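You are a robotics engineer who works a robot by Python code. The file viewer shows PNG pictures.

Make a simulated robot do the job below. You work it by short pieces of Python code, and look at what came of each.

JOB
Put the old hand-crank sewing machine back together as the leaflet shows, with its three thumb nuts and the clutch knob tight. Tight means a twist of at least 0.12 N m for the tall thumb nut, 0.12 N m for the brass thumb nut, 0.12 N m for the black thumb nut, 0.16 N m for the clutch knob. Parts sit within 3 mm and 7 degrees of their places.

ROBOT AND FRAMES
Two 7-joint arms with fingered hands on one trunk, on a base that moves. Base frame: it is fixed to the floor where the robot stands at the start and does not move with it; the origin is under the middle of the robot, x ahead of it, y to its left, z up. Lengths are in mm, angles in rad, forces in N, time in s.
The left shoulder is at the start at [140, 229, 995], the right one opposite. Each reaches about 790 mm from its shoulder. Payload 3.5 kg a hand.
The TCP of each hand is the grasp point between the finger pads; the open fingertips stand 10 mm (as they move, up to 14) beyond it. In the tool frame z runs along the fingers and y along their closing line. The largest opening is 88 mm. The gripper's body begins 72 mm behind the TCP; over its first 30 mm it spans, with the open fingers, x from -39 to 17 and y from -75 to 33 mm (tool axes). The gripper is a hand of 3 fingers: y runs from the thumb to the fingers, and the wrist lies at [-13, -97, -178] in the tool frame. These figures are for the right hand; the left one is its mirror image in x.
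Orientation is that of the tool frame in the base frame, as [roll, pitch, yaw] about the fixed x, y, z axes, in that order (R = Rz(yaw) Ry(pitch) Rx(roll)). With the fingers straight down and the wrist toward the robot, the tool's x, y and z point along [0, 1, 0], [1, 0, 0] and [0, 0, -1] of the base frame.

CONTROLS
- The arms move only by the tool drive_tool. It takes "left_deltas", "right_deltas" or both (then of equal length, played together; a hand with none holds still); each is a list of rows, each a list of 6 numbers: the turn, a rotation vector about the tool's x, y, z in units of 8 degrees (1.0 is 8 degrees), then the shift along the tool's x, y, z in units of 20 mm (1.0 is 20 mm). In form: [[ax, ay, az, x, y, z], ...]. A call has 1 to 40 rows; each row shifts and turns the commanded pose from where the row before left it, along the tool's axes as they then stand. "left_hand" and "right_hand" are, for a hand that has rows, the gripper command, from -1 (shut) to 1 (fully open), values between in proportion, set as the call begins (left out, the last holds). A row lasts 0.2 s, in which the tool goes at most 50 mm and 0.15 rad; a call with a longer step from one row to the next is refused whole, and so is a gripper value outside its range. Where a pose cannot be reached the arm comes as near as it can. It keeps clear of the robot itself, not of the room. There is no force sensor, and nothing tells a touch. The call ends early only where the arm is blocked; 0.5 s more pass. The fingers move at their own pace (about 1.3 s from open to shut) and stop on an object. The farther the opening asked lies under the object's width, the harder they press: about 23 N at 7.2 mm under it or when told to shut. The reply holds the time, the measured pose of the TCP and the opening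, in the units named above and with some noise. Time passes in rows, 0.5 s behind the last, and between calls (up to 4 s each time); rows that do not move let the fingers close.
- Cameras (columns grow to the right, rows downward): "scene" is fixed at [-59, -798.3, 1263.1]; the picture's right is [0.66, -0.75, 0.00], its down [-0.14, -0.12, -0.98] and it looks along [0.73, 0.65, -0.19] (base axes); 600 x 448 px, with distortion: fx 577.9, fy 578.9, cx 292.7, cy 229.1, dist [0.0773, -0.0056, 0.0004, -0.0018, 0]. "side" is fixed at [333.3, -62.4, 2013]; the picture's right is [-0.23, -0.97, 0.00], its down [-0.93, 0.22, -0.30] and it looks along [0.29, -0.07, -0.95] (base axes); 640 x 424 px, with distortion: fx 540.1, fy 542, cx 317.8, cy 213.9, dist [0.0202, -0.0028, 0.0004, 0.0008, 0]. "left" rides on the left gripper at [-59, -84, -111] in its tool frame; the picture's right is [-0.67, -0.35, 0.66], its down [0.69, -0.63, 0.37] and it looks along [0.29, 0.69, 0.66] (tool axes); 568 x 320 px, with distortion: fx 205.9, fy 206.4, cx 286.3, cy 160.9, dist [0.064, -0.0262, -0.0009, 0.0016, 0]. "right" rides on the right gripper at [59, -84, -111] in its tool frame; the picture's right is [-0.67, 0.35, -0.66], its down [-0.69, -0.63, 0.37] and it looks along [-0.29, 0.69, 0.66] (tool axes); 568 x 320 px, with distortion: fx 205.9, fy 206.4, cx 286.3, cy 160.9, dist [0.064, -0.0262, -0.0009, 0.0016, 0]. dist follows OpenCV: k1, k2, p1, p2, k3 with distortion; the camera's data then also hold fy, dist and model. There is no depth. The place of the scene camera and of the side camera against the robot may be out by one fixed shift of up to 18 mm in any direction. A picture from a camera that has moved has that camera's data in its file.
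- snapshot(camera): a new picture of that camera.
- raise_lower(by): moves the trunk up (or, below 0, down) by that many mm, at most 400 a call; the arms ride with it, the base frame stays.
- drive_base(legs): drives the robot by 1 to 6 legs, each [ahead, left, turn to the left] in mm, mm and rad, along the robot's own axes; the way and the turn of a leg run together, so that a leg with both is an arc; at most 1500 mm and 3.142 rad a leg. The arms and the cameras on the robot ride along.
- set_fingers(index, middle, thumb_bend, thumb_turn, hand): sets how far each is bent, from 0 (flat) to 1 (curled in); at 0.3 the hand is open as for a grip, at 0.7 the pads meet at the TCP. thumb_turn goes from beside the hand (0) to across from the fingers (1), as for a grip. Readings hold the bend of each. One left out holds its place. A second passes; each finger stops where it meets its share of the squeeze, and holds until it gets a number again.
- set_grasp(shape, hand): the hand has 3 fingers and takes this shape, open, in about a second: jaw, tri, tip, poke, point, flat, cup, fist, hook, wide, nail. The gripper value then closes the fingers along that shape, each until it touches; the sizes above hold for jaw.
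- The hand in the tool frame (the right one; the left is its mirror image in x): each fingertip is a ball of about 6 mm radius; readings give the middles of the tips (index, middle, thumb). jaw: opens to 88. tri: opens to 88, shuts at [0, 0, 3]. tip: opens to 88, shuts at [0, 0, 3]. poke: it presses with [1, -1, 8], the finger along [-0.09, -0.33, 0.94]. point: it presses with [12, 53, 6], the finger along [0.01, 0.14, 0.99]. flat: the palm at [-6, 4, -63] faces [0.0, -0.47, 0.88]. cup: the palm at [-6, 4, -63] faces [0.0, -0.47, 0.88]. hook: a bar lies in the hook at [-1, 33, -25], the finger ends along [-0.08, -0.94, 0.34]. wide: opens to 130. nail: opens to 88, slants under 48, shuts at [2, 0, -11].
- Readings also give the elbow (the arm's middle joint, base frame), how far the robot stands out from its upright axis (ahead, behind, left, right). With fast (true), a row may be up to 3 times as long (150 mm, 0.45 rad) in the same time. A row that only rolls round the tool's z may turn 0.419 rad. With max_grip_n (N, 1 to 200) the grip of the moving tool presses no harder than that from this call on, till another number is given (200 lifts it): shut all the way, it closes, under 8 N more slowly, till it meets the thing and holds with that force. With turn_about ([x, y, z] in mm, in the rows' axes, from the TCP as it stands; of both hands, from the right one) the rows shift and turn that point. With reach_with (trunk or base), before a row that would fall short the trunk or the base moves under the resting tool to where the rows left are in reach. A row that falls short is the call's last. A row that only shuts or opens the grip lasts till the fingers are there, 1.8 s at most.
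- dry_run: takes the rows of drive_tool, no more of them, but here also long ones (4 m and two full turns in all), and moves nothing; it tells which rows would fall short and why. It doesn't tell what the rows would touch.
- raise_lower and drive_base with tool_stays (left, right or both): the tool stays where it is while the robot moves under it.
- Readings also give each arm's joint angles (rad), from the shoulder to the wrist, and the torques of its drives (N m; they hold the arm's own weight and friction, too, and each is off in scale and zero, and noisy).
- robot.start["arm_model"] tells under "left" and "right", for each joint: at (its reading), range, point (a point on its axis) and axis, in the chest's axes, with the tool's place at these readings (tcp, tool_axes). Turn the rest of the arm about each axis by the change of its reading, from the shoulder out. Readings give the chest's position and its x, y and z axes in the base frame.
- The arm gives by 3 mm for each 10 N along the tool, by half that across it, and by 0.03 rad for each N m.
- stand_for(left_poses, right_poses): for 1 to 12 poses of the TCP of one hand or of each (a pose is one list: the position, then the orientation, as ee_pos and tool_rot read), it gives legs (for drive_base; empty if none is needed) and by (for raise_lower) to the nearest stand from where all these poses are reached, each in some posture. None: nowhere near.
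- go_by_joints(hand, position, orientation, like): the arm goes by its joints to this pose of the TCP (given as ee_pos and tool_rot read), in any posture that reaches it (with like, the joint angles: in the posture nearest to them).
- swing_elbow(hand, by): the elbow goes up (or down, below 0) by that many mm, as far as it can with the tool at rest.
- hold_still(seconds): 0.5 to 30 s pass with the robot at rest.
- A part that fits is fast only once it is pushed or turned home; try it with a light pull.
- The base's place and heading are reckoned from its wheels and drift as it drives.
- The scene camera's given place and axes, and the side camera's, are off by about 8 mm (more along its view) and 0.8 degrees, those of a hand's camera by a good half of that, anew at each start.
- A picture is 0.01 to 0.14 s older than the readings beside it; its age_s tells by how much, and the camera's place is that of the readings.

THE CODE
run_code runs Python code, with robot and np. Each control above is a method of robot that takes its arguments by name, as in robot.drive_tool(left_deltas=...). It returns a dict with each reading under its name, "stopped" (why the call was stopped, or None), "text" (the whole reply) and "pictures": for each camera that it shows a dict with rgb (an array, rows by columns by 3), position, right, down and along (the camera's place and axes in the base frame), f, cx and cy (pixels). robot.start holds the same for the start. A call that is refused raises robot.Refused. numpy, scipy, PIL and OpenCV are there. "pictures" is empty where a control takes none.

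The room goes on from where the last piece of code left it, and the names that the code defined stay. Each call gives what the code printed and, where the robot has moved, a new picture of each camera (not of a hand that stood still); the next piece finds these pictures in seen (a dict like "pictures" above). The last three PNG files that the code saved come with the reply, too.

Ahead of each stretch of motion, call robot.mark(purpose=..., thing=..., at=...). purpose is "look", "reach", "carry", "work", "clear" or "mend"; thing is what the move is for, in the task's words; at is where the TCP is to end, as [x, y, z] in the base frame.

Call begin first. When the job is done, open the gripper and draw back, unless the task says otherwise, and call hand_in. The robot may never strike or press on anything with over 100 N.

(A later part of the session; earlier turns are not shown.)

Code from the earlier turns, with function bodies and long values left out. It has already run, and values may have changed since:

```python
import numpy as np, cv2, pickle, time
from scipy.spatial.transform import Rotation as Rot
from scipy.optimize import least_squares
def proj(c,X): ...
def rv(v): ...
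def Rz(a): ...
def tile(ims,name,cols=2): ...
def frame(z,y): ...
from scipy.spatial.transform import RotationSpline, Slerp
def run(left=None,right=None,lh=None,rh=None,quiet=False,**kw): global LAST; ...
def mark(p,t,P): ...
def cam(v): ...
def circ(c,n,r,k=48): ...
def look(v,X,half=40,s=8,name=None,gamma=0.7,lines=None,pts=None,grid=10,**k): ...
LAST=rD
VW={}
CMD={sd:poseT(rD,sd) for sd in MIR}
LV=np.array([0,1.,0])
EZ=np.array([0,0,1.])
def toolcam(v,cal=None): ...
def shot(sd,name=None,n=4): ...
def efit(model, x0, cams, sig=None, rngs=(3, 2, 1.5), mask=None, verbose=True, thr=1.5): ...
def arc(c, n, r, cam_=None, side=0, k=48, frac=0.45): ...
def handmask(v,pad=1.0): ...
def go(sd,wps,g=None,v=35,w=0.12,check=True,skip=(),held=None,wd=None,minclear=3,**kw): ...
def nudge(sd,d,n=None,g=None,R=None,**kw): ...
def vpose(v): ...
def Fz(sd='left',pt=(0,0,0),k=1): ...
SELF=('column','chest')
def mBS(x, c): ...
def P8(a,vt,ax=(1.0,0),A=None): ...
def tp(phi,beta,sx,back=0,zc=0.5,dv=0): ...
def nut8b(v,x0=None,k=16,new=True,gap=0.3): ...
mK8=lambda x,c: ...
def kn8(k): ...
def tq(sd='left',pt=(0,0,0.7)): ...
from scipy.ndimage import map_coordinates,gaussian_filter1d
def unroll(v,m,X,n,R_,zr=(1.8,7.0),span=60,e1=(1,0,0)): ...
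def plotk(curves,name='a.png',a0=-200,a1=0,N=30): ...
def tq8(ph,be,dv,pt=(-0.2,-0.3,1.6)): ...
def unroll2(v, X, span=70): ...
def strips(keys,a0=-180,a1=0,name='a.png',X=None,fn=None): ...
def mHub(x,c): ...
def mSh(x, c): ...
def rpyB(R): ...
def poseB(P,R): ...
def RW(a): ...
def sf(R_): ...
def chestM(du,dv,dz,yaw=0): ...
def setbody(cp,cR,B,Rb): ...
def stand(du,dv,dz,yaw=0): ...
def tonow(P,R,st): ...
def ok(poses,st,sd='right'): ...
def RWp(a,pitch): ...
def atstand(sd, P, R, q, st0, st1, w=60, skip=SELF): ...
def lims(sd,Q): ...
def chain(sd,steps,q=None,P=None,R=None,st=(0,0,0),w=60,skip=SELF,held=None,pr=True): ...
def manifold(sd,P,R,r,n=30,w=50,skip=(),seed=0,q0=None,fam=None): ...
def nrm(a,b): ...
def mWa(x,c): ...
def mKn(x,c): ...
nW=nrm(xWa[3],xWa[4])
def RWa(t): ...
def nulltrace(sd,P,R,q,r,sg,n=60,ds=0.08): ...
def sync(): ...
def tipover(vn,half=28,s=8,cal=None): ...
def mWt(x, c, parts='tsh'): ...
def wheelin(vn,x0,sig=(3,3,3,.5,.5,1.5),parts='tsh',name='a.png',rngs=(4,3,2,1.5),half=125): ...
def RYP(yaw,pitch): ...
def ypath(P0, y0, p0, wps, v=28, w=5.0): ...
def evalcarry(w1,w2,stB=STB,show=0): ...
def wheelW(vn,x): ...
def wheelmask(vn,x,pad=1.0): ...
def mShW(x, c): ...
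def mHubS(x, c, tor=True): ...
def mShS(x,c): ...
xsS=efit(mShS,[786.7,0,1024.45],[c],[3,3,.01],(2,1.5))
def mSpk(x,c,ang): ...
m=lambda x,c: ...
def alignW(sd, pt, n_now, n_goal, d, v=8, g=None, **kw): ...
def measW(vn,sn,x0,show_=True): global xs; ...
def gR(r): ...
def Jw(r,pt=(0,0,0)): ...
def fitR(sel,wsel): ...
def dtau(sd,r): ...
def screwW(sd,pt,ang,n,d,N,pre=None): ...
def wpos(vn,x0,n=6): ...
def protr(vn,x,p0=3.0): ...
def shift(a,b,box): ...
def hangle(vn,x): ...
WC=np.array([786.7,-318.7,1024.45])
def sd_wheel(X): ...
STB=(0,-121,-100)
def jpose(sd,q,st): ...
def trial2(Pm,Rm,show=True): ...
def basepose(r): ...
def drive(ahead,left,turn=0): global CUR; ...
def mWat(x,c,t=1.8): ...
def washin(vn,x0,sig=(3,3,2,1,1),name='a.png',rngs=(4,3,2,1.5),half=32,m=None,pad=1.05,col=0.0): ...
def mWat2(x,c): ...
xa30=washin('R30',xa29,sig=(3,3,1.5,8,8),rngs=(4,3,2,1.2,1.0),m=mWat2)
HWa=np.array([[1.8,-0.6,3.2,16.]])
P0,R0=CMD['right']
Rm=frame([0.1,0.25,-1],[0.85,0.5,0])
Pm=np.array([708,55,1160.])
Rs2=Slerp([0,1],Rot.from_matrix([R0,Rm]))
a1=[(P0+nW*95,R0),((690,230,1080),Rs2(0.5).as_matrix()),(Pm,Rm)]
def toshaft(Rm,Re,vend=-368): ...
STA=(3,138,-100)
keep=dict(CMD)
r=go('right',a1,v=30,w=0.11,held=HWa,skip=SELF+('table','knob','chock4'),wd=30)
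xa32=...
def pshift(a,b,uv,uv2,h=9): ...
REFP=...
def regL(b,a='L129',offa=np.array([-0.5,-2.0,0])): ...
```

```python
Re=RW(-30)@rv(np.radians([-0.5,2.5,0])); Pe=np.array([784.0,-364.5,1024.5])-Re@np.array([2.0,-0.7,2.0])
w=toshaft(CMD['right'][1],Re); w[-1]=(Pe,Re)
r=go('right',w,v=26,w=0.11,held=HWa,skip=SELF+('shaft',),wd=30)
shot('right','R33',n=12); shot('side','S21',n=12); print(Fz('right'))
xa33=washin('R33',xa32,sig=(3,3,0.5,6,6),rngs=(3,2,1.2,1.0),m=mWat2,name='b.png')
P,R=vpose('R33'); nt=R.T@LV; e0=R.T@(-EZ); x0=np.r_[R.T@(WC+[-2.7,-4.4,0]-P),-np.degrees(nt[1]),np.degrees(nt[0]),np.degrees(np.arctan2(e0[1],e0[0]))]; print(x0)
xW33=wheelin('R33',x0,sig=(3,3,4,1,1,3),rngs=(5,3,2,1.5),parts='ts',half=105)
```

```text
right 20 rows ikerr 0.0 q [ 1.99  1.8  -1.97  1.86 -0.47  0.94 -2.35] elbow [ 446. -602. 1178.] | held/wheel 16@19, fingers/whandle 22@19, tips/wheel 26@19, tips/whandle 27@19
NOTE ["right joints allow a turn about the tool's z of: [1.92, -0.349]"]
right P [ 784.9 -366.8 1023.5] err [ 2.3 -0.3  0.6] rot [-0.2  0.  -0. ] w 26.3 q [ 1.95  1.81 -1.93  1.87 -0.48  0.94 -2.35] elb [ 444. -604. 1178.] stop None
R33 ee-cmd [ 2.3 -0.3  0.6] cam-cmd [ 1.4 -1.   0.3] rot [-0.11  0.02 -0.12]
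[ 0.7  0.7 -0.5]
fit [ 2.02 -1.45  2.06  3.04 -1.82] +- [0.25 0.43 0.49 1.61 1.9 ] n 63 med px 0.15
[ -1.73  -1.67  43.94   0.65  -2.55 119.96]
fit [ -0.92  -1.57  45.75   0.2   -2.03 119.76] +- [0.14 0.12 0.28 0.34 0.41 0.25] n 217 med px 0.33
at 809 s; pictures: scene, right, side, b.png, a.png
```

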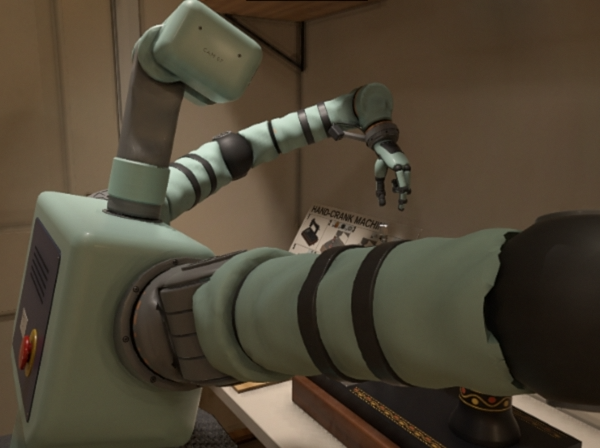

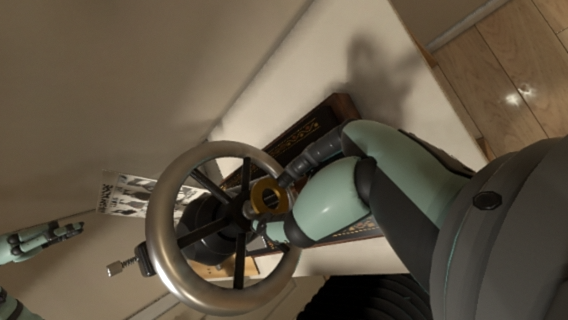

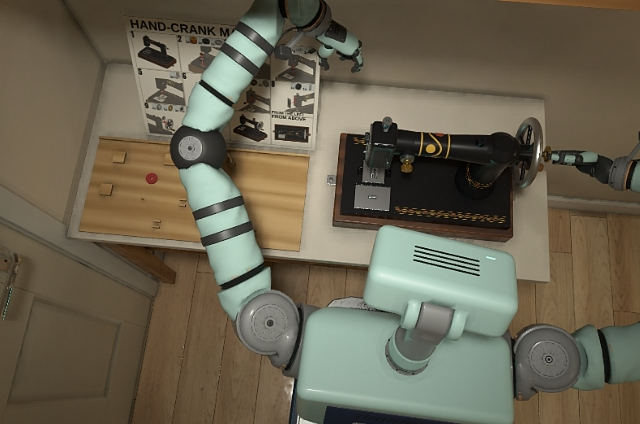

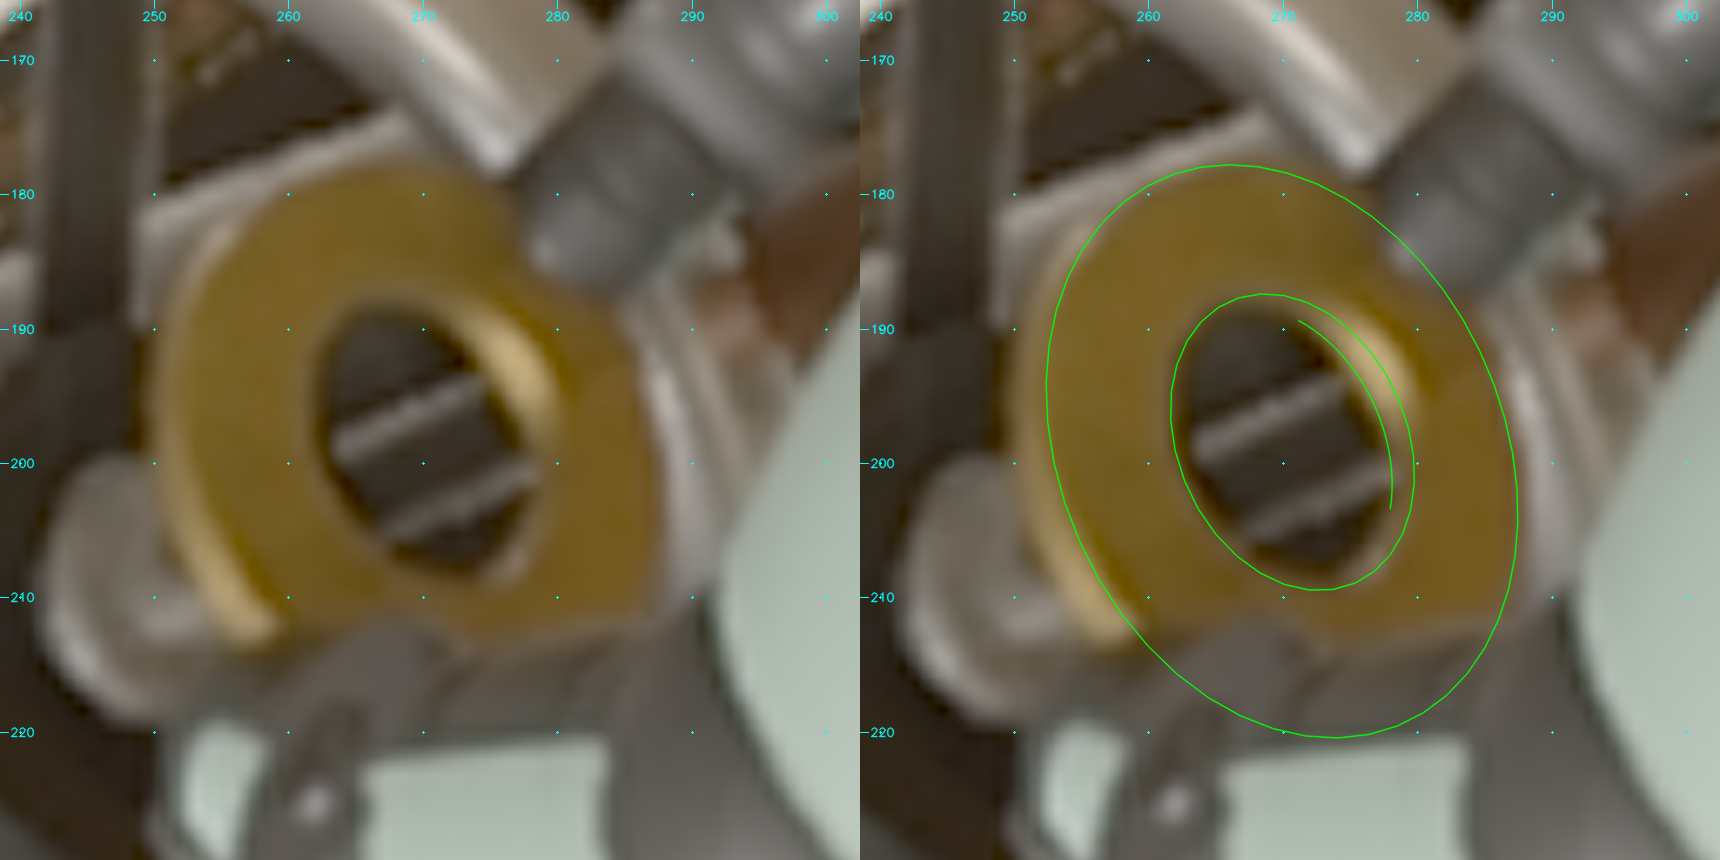

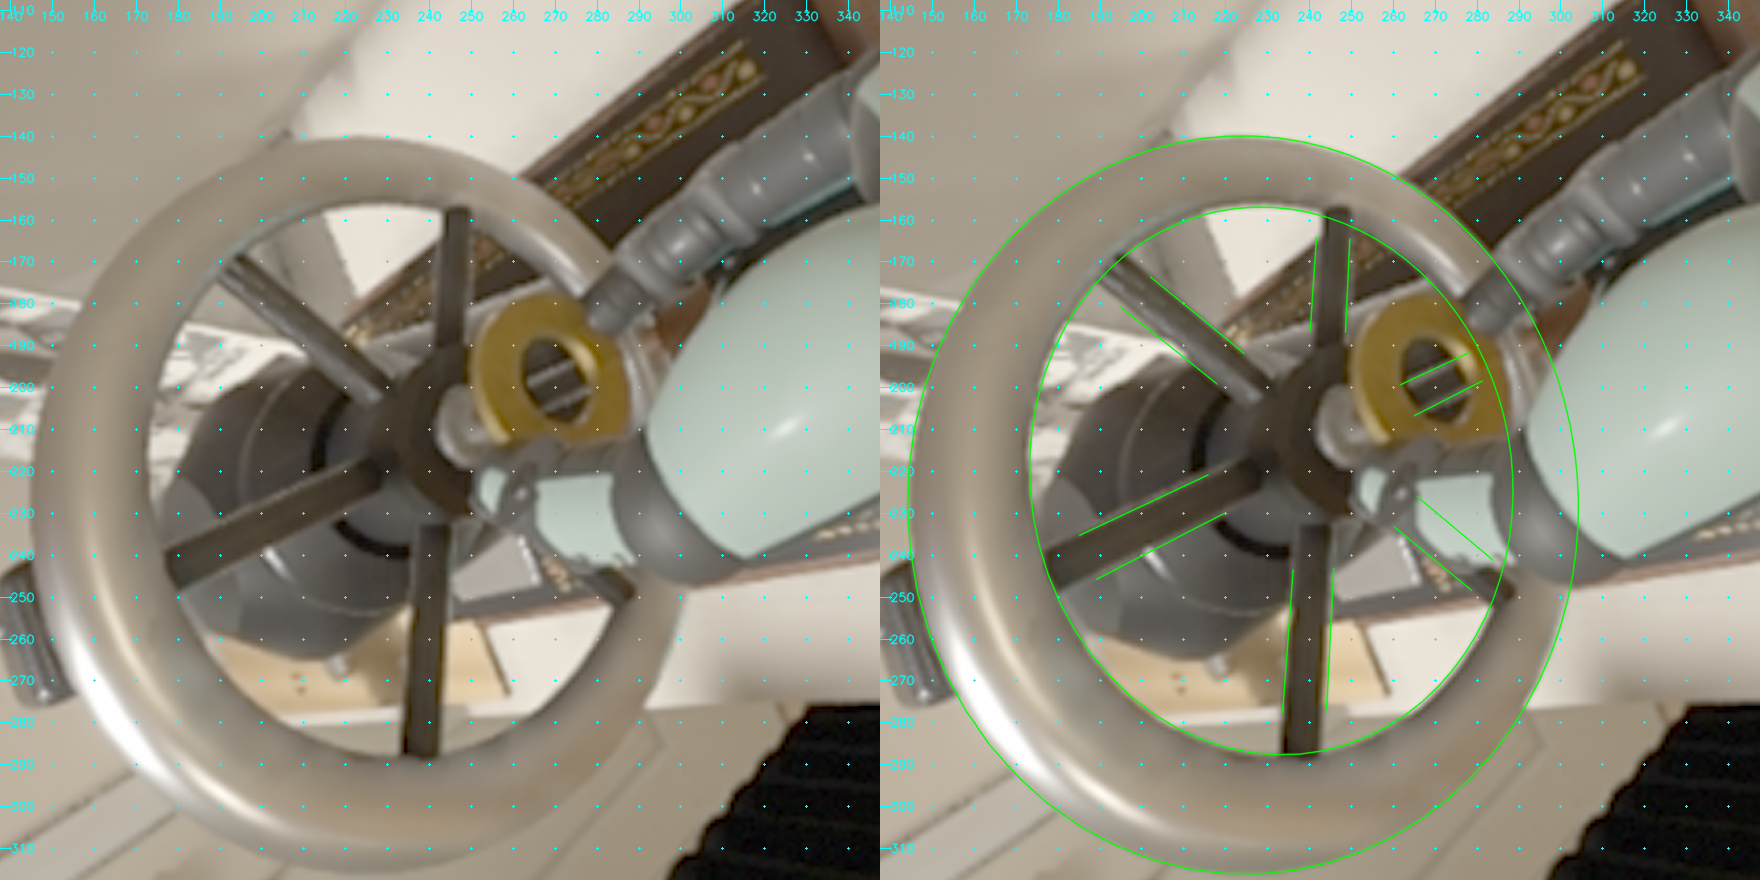

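```python
def mWat3(x,c):
    n=rv(np.radians([x[3],x[4],0]))@EZ; T=np.array(x[:3]); t=2.6
    return [circ(T,n,15.9,48),arc(T,n,8.26,c,1,frac=0.5),arc(T+n*t,n,8.26,c,-1,frac=0.3),arc(T+n*t,n,15.9,c,1,frac=0.25)]
for k in ('R30','R32','R33'):
    x=washin(k,xa32,sig=(3,3,3,6,6),rngs=(1.5,1.2,1.0),m=mWat3,name='b.png')
xa33=x
def wworld(vn,x):
    P,R=vpose(vn); return P+R@x[:3],R@rv(np.radians([x[3],x[4],0]))@EZ
T,nw=wworld('R33',xa33); C,n=wworld('R33',xW33); print('washer',T,np.degrees(nw[[0,2]]),'wheel',C,np.degrees(n[[0,2]]))
offS=np.array([xsS[0],WC[1]+xsS[1],WC[2]-0.2])-C; print(offS)
c=cam('S21'); L=[circ(T+offS,nw,15.9),circ(T+offS+nw*2.6,nw,15.9),circ(T+offS,nw,8.26)]+mShS(xsS,c)
tile([look(c,T+offS,20,22,gamma=0.6),look(c,T+offS,20,22,gamma=0.6,lines=L)],'a.png'); print(LAST['right_fingertips'])
```

```text
fit [ 1.9  -0.86  1.5  -0.76 -2.54] +- [0.68 1.29 1.76 1.59 1.69] n 73 med px 0.13
fit [ 2.02 -0.6   1.94  0.09 -4.78] +- [0.67 1.28 1.75 1.54 1.72] n 68 med px 0.11
fit [ 2.24 -1.66  1.45  1.93 -3.17] +- [0.7  1.34 1.85 1.62 1.84] n 72 med px 0.13
washer [ 785.56 -365.72 1025.89] [-1.18  0.79] wheel [ 784.84 -321.32 1024.78] [ 0.68 -0.13]
[ 1.41  3.13 -0.53]
[[0.0, 17.6, 3.7], [-7.2, -1.8, -45.4], [-0.3, -19.8, 2.0]]
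at 809 s; pictures: b.png, a.png
```

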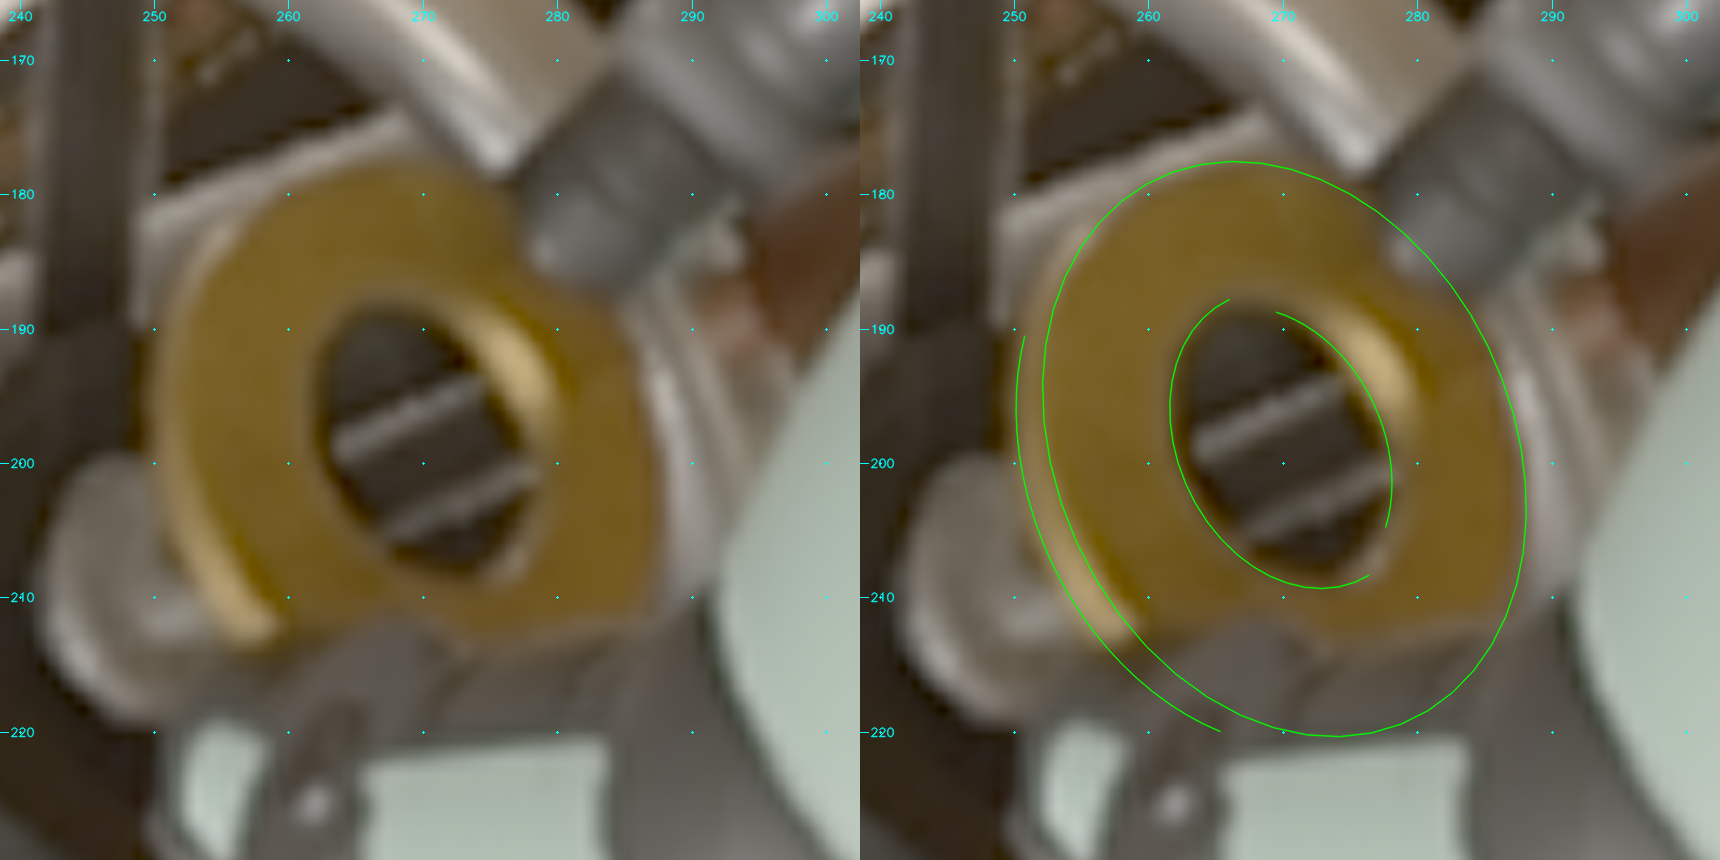

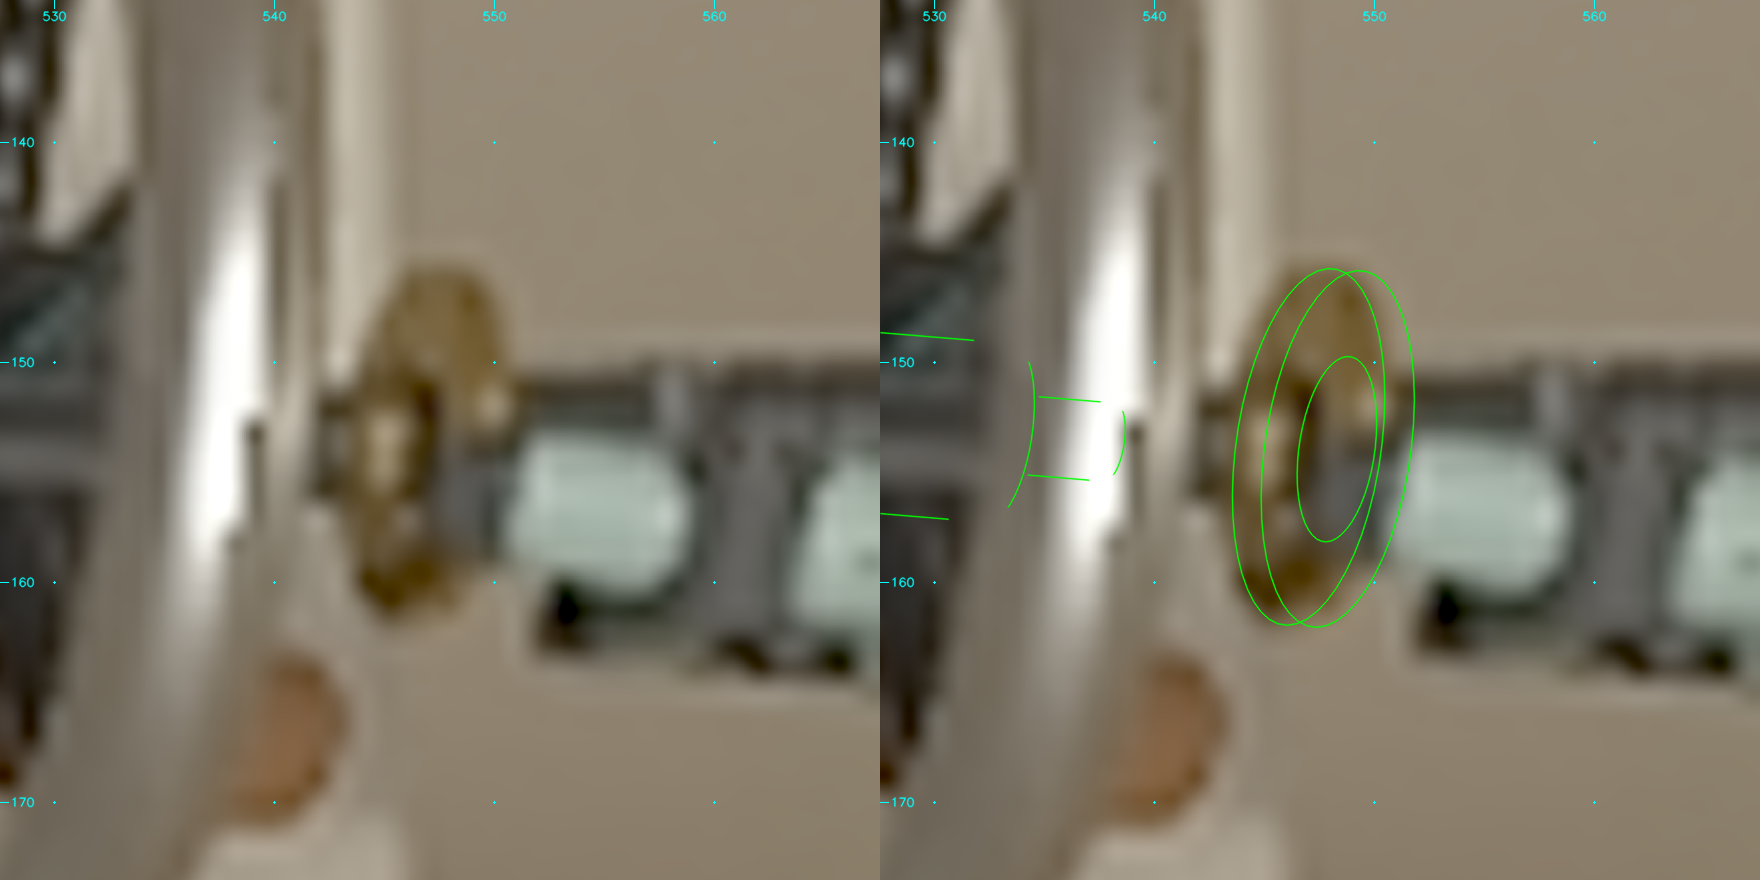

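```python
xa=np.r_[1.85,-1.05,2.25,1.5,-3.0]; T,nw=wworld('R33',xa); print(T,np.degrees(nw[[0,2]]))
d=np.array([C[0]-T[0],(C[1]-12.1-3.3-2.0)-(T[1]+2.6),C[2]+0.15-T[2]]); print(d)
alignW('right',xa[:3],nw,LV,d,v=7); print(Fz('right'))
def measA(vn,xa,sigz=0.3):
    global xWl
    shot('right',vn,n=12); x=washin(vn,xa,sig=(3,3,sigz,4,4),rngs=(2.5,1.5,1.2,1.0),m=mWat3,name='b.png')
    P,R=vpose(vn); nt=R.T@LV; e0=R.T@(-EZ); x0=np.r_[R.T@(C-P),-np.degrees(nt[1]),np.degrees(nt[0]),np.degrees(np.arctan2(e0[1],e0[0]))]
    c=toolcam(vn); m=handmask(vn,1.15).copy(); n_=rv(np.radians([x[3],x[4],0]))@EZ; cv2.fillConvexPoly(m,cv2.convexHull(np.round(np.vstack([proj(c,circ(x[:3],n_,17.5)),proj(c,circ(x[:3]+3*n_,n_,17.5))])).astype(np.int32)),1)
    c['mask']=m; c['f32']=255*(c['f32']/255)**0.55; xWl=efit(lambda x,c:mWt(x,c,'ts'),x0,[c],(3,3,3,.5,.5,5),(4,3,2,1.5))
    T,nw=wworld(vn,x); C2,n2=wworld(vn,xWl); print('washer-wheel',(T-C2).round(2),'gap to hub %.1f'%(C2[1]-12.1-T[1]-2.6),'slopes',np.degrees(nw[[0,2]]).round(1),'wheel',C2.round(1),'handle %.1f'%hangle(vn,xWl),'w',LAST['right_width'],LAST['right_fingertips'])
    return x,T-C2
xa34,e=measA('R34',xa)
```

```text
[ 785.57 -364.91 1025.18] [-0.81  0.51]
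[-0.73 23.58 -0.25]
NOTE ["right joints allow a turn about the tool's z of: [5.411, -0.349]"]
right P [ 782.  -342.1 1022.9] err [0.2 0.7 0.3] rot [0.3 0.1 0. ] w 26.5 q [ 1.96  1.8  -1.91  1.95 -0.48  0.83 -2.25] elb [ 443. -602. 1176.] stop None
[ 1.   1.  -1.4]
R34 ee-cmd [0.2 0.7 0.3] cam-cmd [0.1 0.5 1.8] rot [0.28 0.04 0.28]
fit [ 1.96 -0.46  2.22  1.74 -3.33] +- [0.24 0.32 0.3  1.57 1.79] n 65 med px 0.25
fit [  2.53   0.22  20.39   0.51  -2.72 121.06] +- [0.12 0.11 0.23 0.25 0.31 0.22] n 192 med px 0.29
washer-wheel [ -1.78 -18.11   0.12] gap to hub 3.4 slopes [-0.8  0.4] wheel [ 785.3 -322.  1024.9] handle -1.1 w 26.5 [[0.0, 17.6, 3.7], [-7.2, -1.8, -45.4], [-0.3, -19.8, 2.0]]
at 810 s; pictures: scene, right, side, b.png
```

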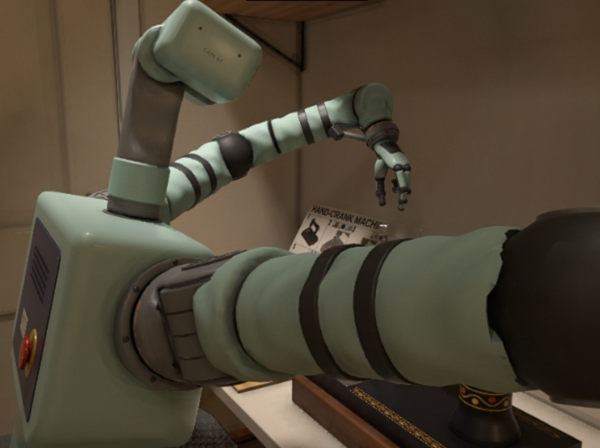

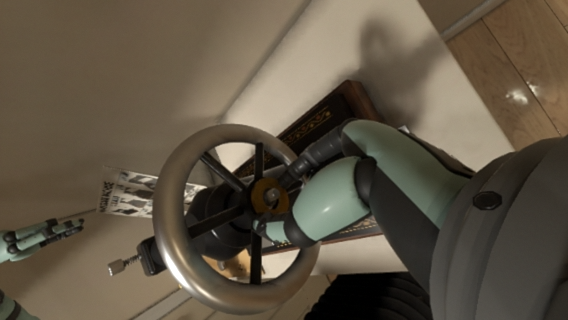

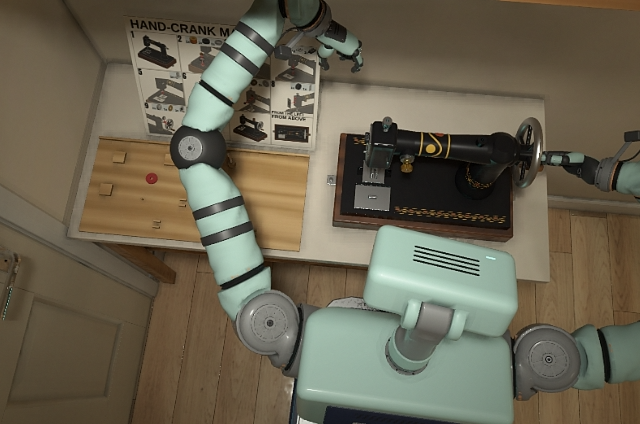

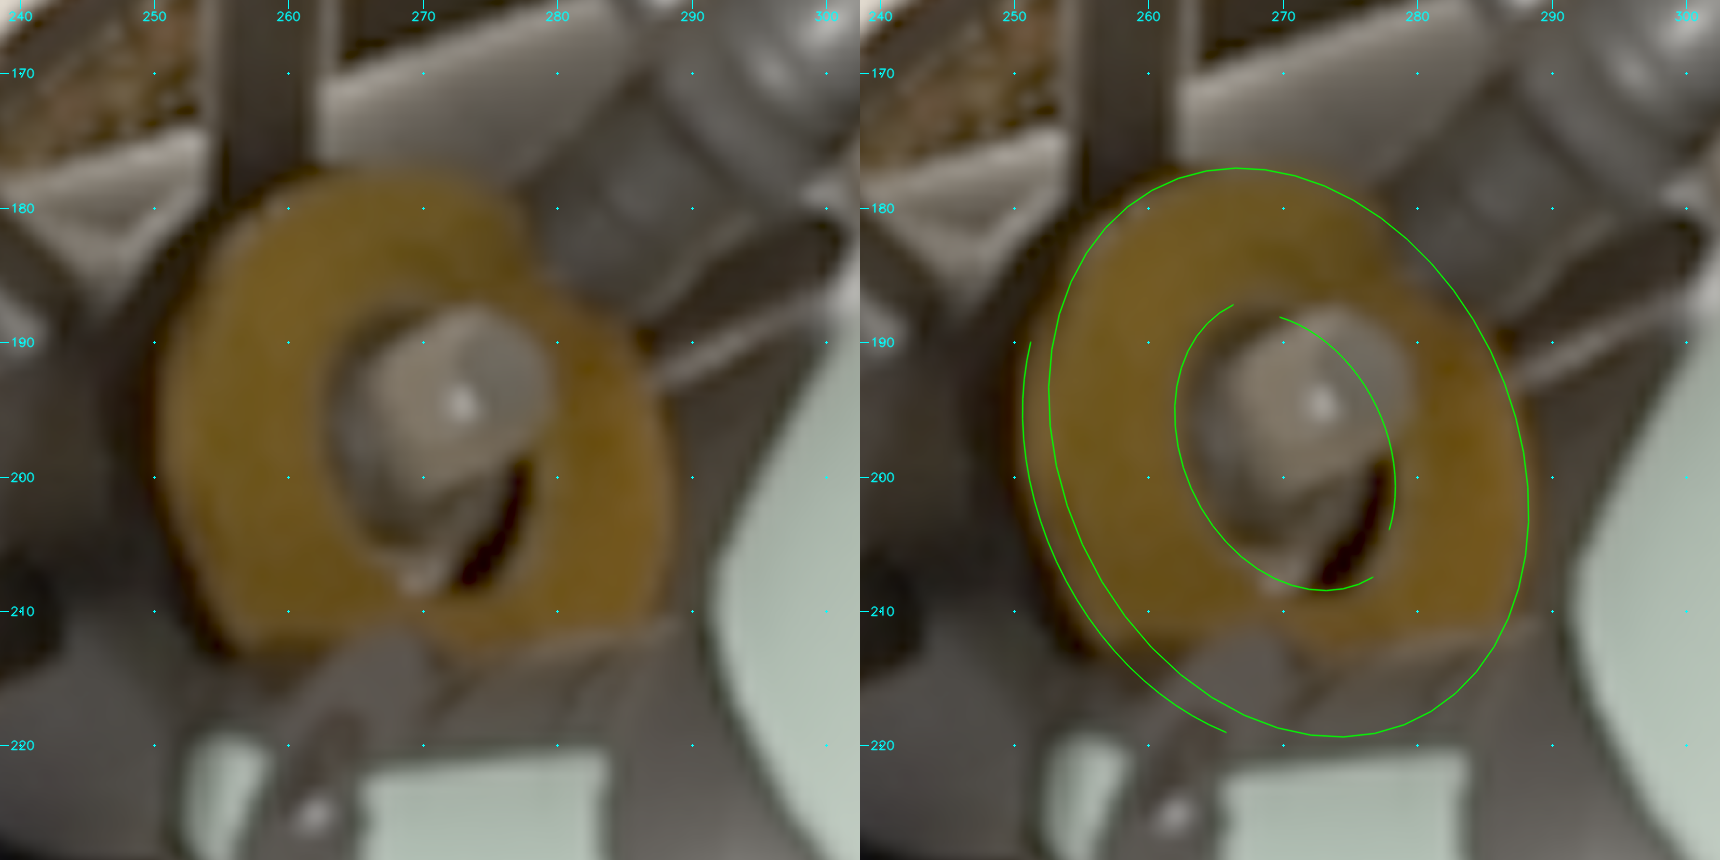

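```python
def shaftT(xw,p=3.4):
    n=rv(np.radians([xw[3],xw[4],0]))@EZ; T=np.array(xw[:3])-n*12.1; return [(circ(T-n*(p-0.8),n,8),(255,0,0)),(circ(T-n*(p+9.2),n,3.4),(255,0,0)),(circ(T,n,17),(255,0,0))]
c=toolcam('R34'); n_=rv(np.radians([xa34[3],xa34[4],0]))@EZ
L=shaftT(xWl)+[circ(xa34[:3],n_,8.26),circ(xa34[:3]+2.6*n_,n_,8.26)]
tile([look(c,xa34[:3],24,18,gamma=0.5),look(c,xa34[:3],24,18,gamma=0.5,lines=L)],'a.png')
```

```text
at 810 s; pictures: a.png
```

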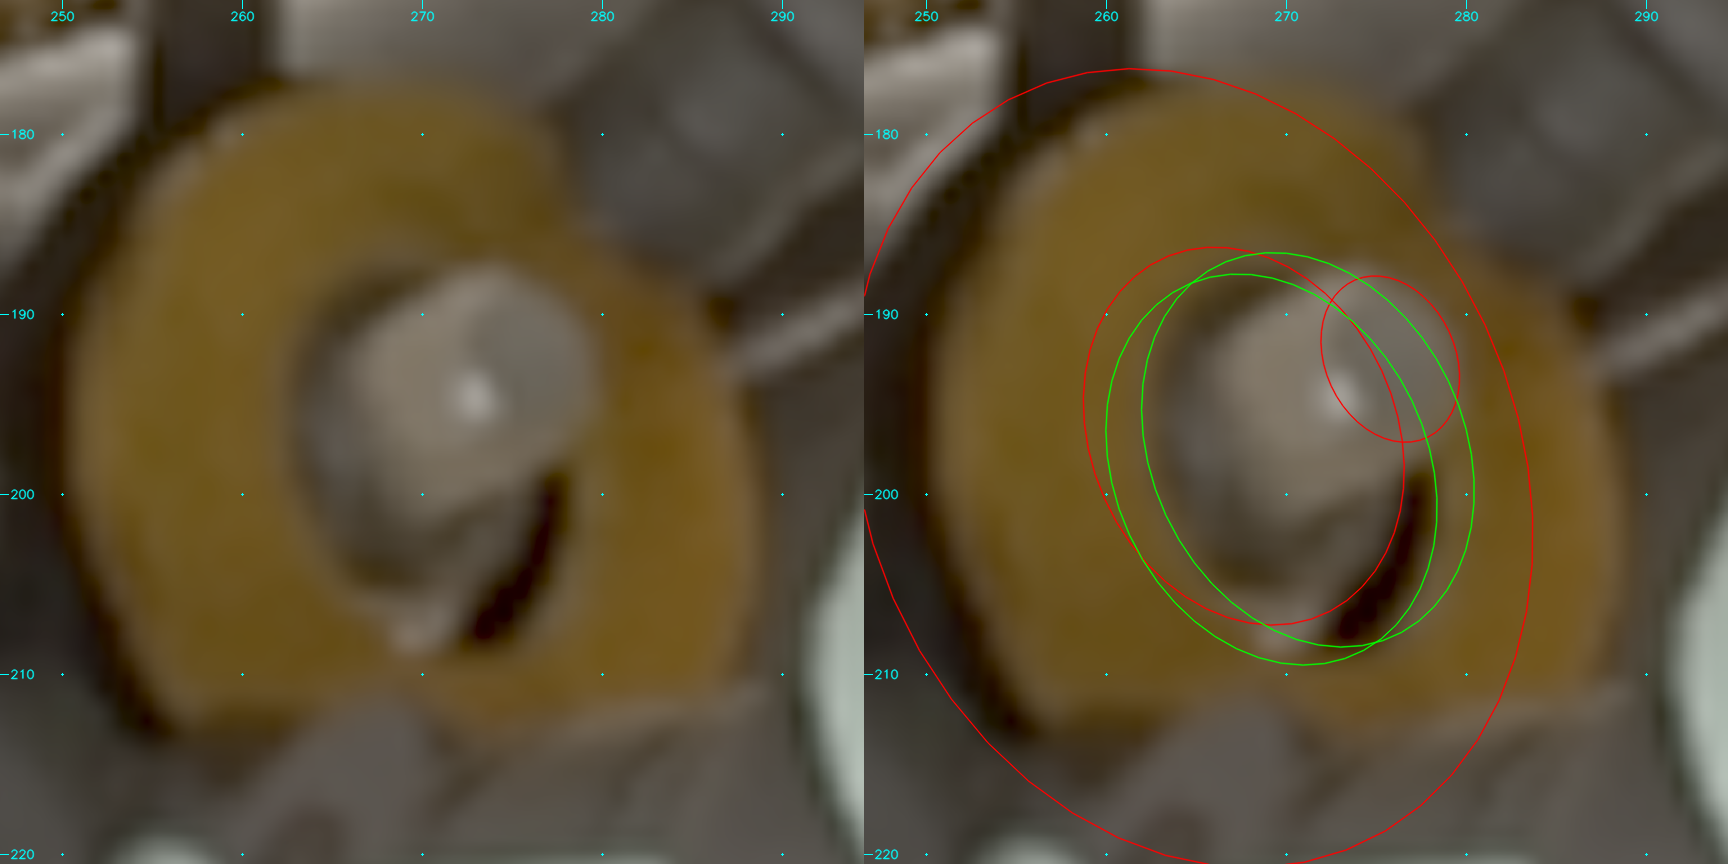

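```python
nudge('right',[1.6,-0.2,0.0],n=1); print(Fz('right')); xa35,e=measA('R35',xa34)
c=toolcam('R35'); n_=rv(np.radians([xa35[3],xa35[4],0]))@EZ; L=shaftT(xWl)+[circ(xa35[:3],n_,8.26),circ(xa35[:3]+2.6*n_,n_,8.26)]
tile([look(c,xa35[:3],24,18,gamma=0.5),look(c,xa35[:3],24,18,gamma=0.5,lines=L)],'b.png')
```

```text
NOTE ["right joints allow a turn about the tool's z of: [5.411, -0.349]"]
right P [ 784.2 -341.7 1022.1] err [ 0.8  1.3 -0.5] rot [ 0.3 -0.   0.1] w 26.5 q [ 1.95  1.8  -1.91  1.94 -0.48  0.84 -2.26] elb [ 448. -600. 1180.] stop None
[-0.6 -0.9  0.5]
R35 ee-cmd [ 0.8  1.3 -0.5] cam-cmd [0.5 0.8 0.9] rot [ 0.36 -0.07  0.3 ]
fit [ 1.69 -0.7   2.18  0.24 -5.59] +- [0.24 0.3  0.3  1.4  2.17] n 60 med px 0.24
fit [  0.28  -1.58  20.43   0.7   -2.51 121.31] +- [0.12 0.13 0.25 0.28 0.31 0.22] n 191 med px 0.30
washer-wheel [  0.73 -18.31  -0.27] gap to hub 3.6 slopes [-2.  -1.9] wheel [ 784.5 -321.5 1024.6] handle -1.2 w 26.5 [[0.0, 17.6, 3.7], [-7.2, -1.8, -45.4], [-0.3, -19.8, 2.0]]
at 811 s; pictures: scene, side, b.png
```

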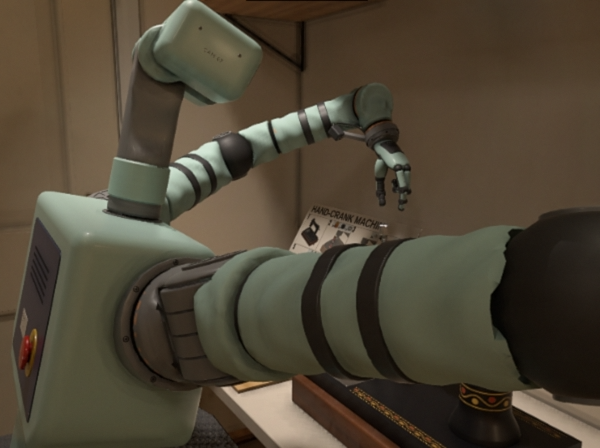

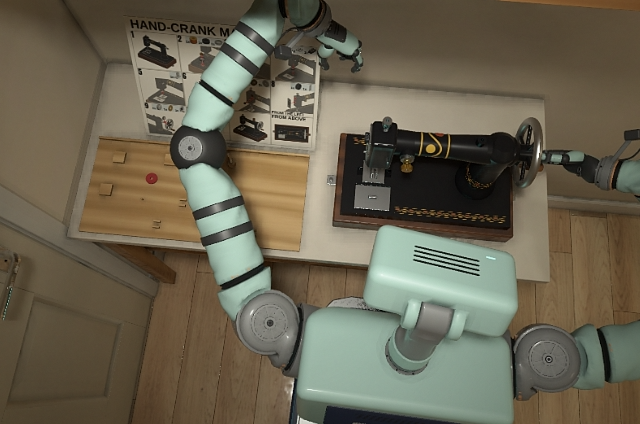

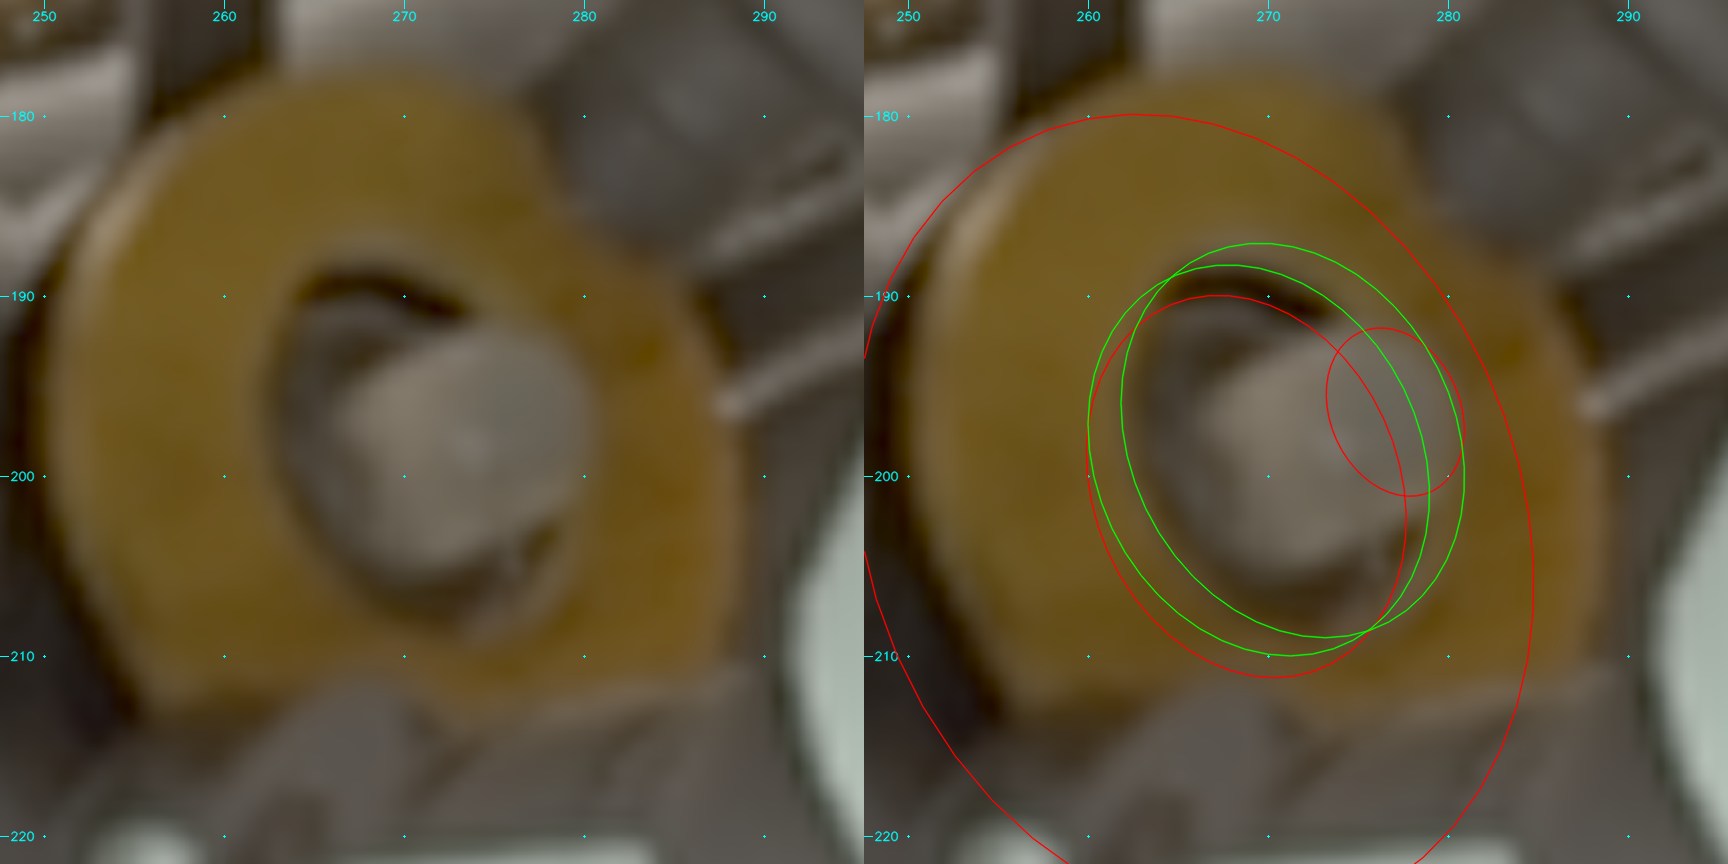

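```python
def showA(vn,x):
    c=toolcam(vn); n_=rv(np.radians([x[3],x[4],0]))@EZ; L=shaftT(xWl)+[circ(x[:3],n_,8.26),circ(x[:3]+2.6*n_,n_,8.26),circ(x[:3],n_,15.9)]
    tile([look(c,x[:3],28,15.5,gamma=0.5),look(c,x[:3],28,15.5,gamma=0.5,lines=L)],'b.png')
P,R=CMD['right']; run(right=[(P+[-0.7,0.6,0.4],R),(P+[-0.7,1.8,0.4],R),(P+[-0.7,3.0,0.4],R)]); print(Fz('right')); xa36,e=measA('R36',xa35,0.6); showA('R36',xa36)
```

```text
NOTE ["right joints allow a turn about the tool's z of: [5.411, -0.349]"]
right P [ 784.  -341.  1022.4] err [ 1.4 -1.  -0.6] rot [-0.3 -0.2  0.2] w 26.6 q [ 1.96  1.8  -1.91  1.95 -0.5   0.83 -2.24] elb [ 447. -599. 1181.] stop None
[-0.  -1.4  0. ]
R36 ee-cmd [ 1.4 -1.  -0.6] cam-cmd [-0.2 -0.6 -0.6] rot [-0.35 -0.18  0.3 ]
fit [ 2.14 -0.44  2.12  0.99 -2.64] +- [0.3  0.47 0.59 1.35 1.9 ] n 60 med px 0.18
fit [  1.57  -0.83  19.05   1.11  -2.32 121.47] +- [0.12 0.13 0.26 0.27 0.34 0.22] n 189 med px 0.30
washer-wheel [ -0.18 -16.95  -0.05] gap to hub 2.2 slopes [ 0.2 -0.5] wheel [ 785.2 -321.8 1023.9] handle -1.3 w 26.6 [[0.0, 17.6, 3.7], [-7.2, -1.8, -45.4], [0.8, -20.1, 2.9]]
at 812 s; pictures: scene, side, b.png
```

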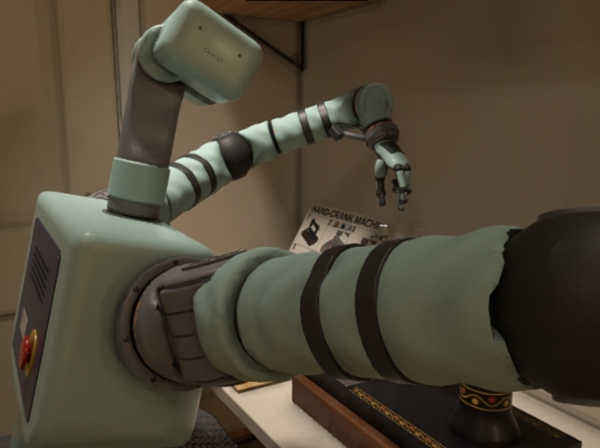

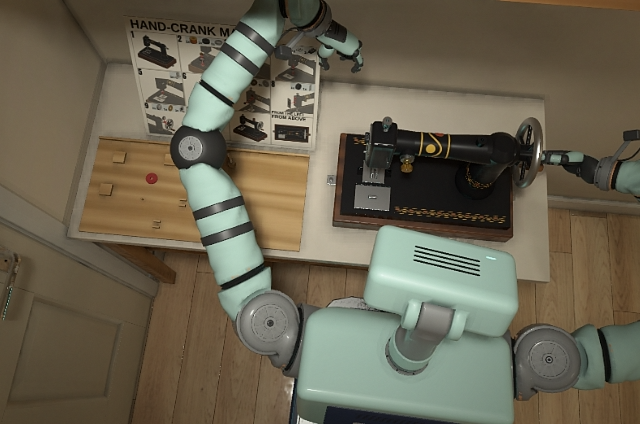

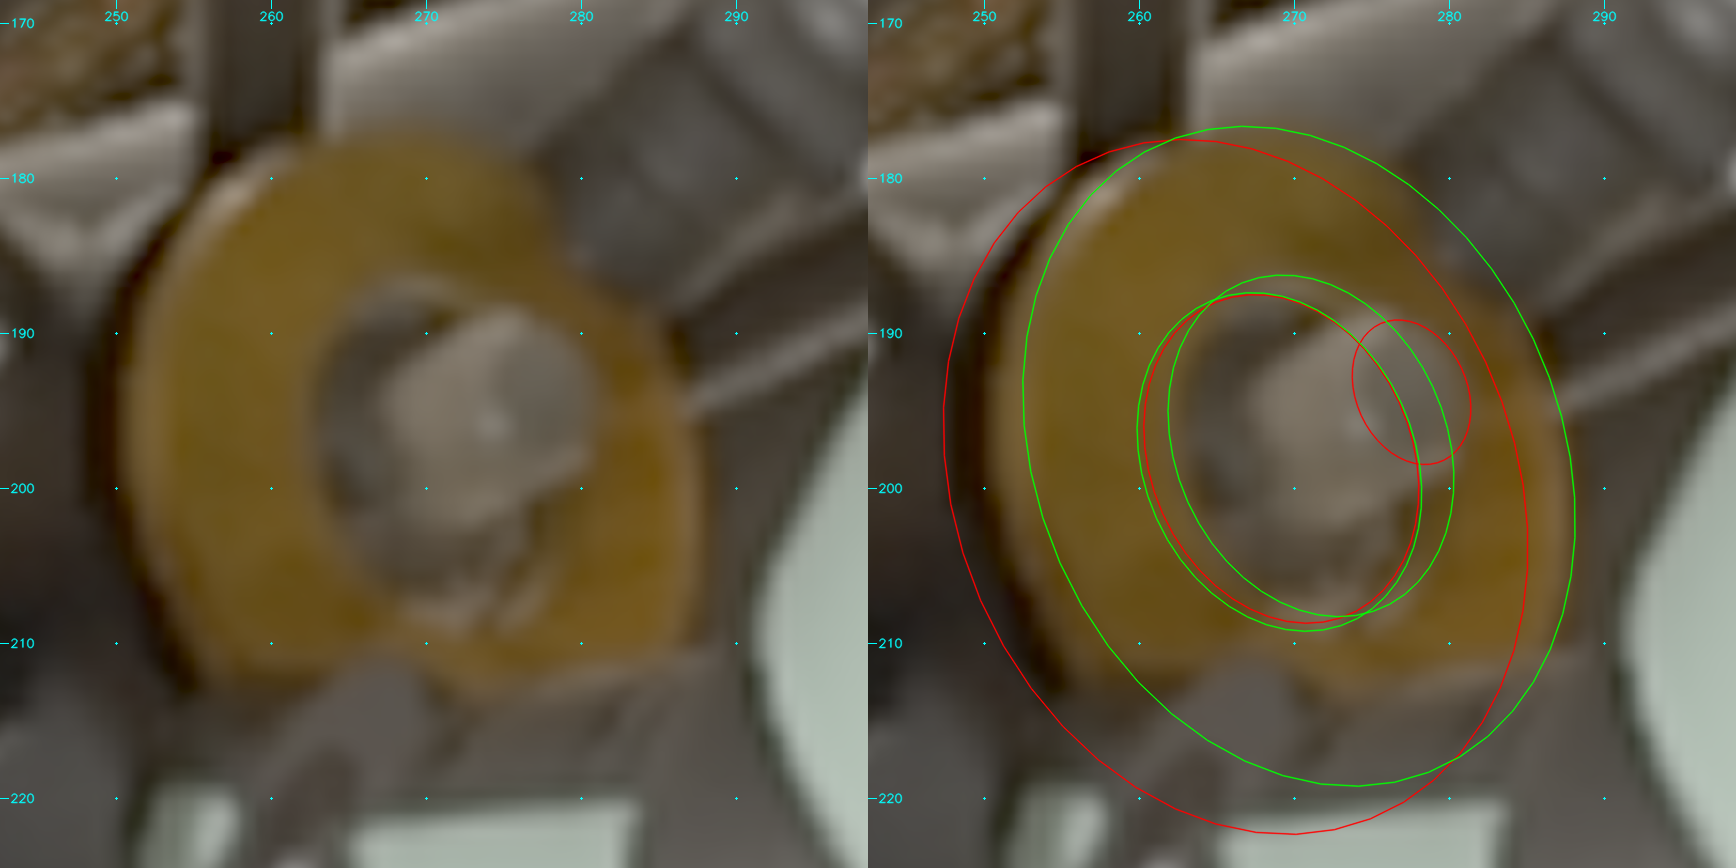

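```python
mark('work','brass washer',CMD['right'][0]+[0,4,0])
nudge('right',[0,5,0],n=3); print(Fz('right')); xa37,e=measA('R37',xa36,1.0); showA('R37',xa37)
```

```text
NOTE ["right joints allow a turn about the tool's z of: [5.411, -0.349]"]
right P [ 782.1 -338.6 1023.1] err [-0.6 -3.6  0.1] rot [-0.2 -0.1  0. ] w 26.1 q [ 1.96  1.8  -1.91  1.96 -0.5   0.82 -2.22] elb [ 444. -602. 1179.] stop None
[-0.4 -6.7  0.8]
R37 ee-cmd [-0.6 -3.6  0.1] cam-cmd [-0.1 -4.6  1.9] rot [-0.15 -0.02  0.09]
fit [ 2.41 -0.26  2.04  0.33 -4.02] +- [0.36 0.69 0.91 1.56 1.82] n 69 med px 0.14
fit [  1.6   -0.3   17.43   1.05  -2.51 121.22] +- [0.11 0.12 0.24 0.26 0.3  0.23] n 193 med px 0.29
washer-wheel [ -0.13 -15.41   0.32] gap to hub 0.7 slopes [-0.5 -1.6] wheel [ 784.5 -321.8 1025.1] handle -1.2 w 26.1 [[0.5, 17.3, 3.0], [-7.3, -2.2, -49.0], [1.2, -18.7, 1.9]]
at 813 s; pictures: scene, side, b.png
```

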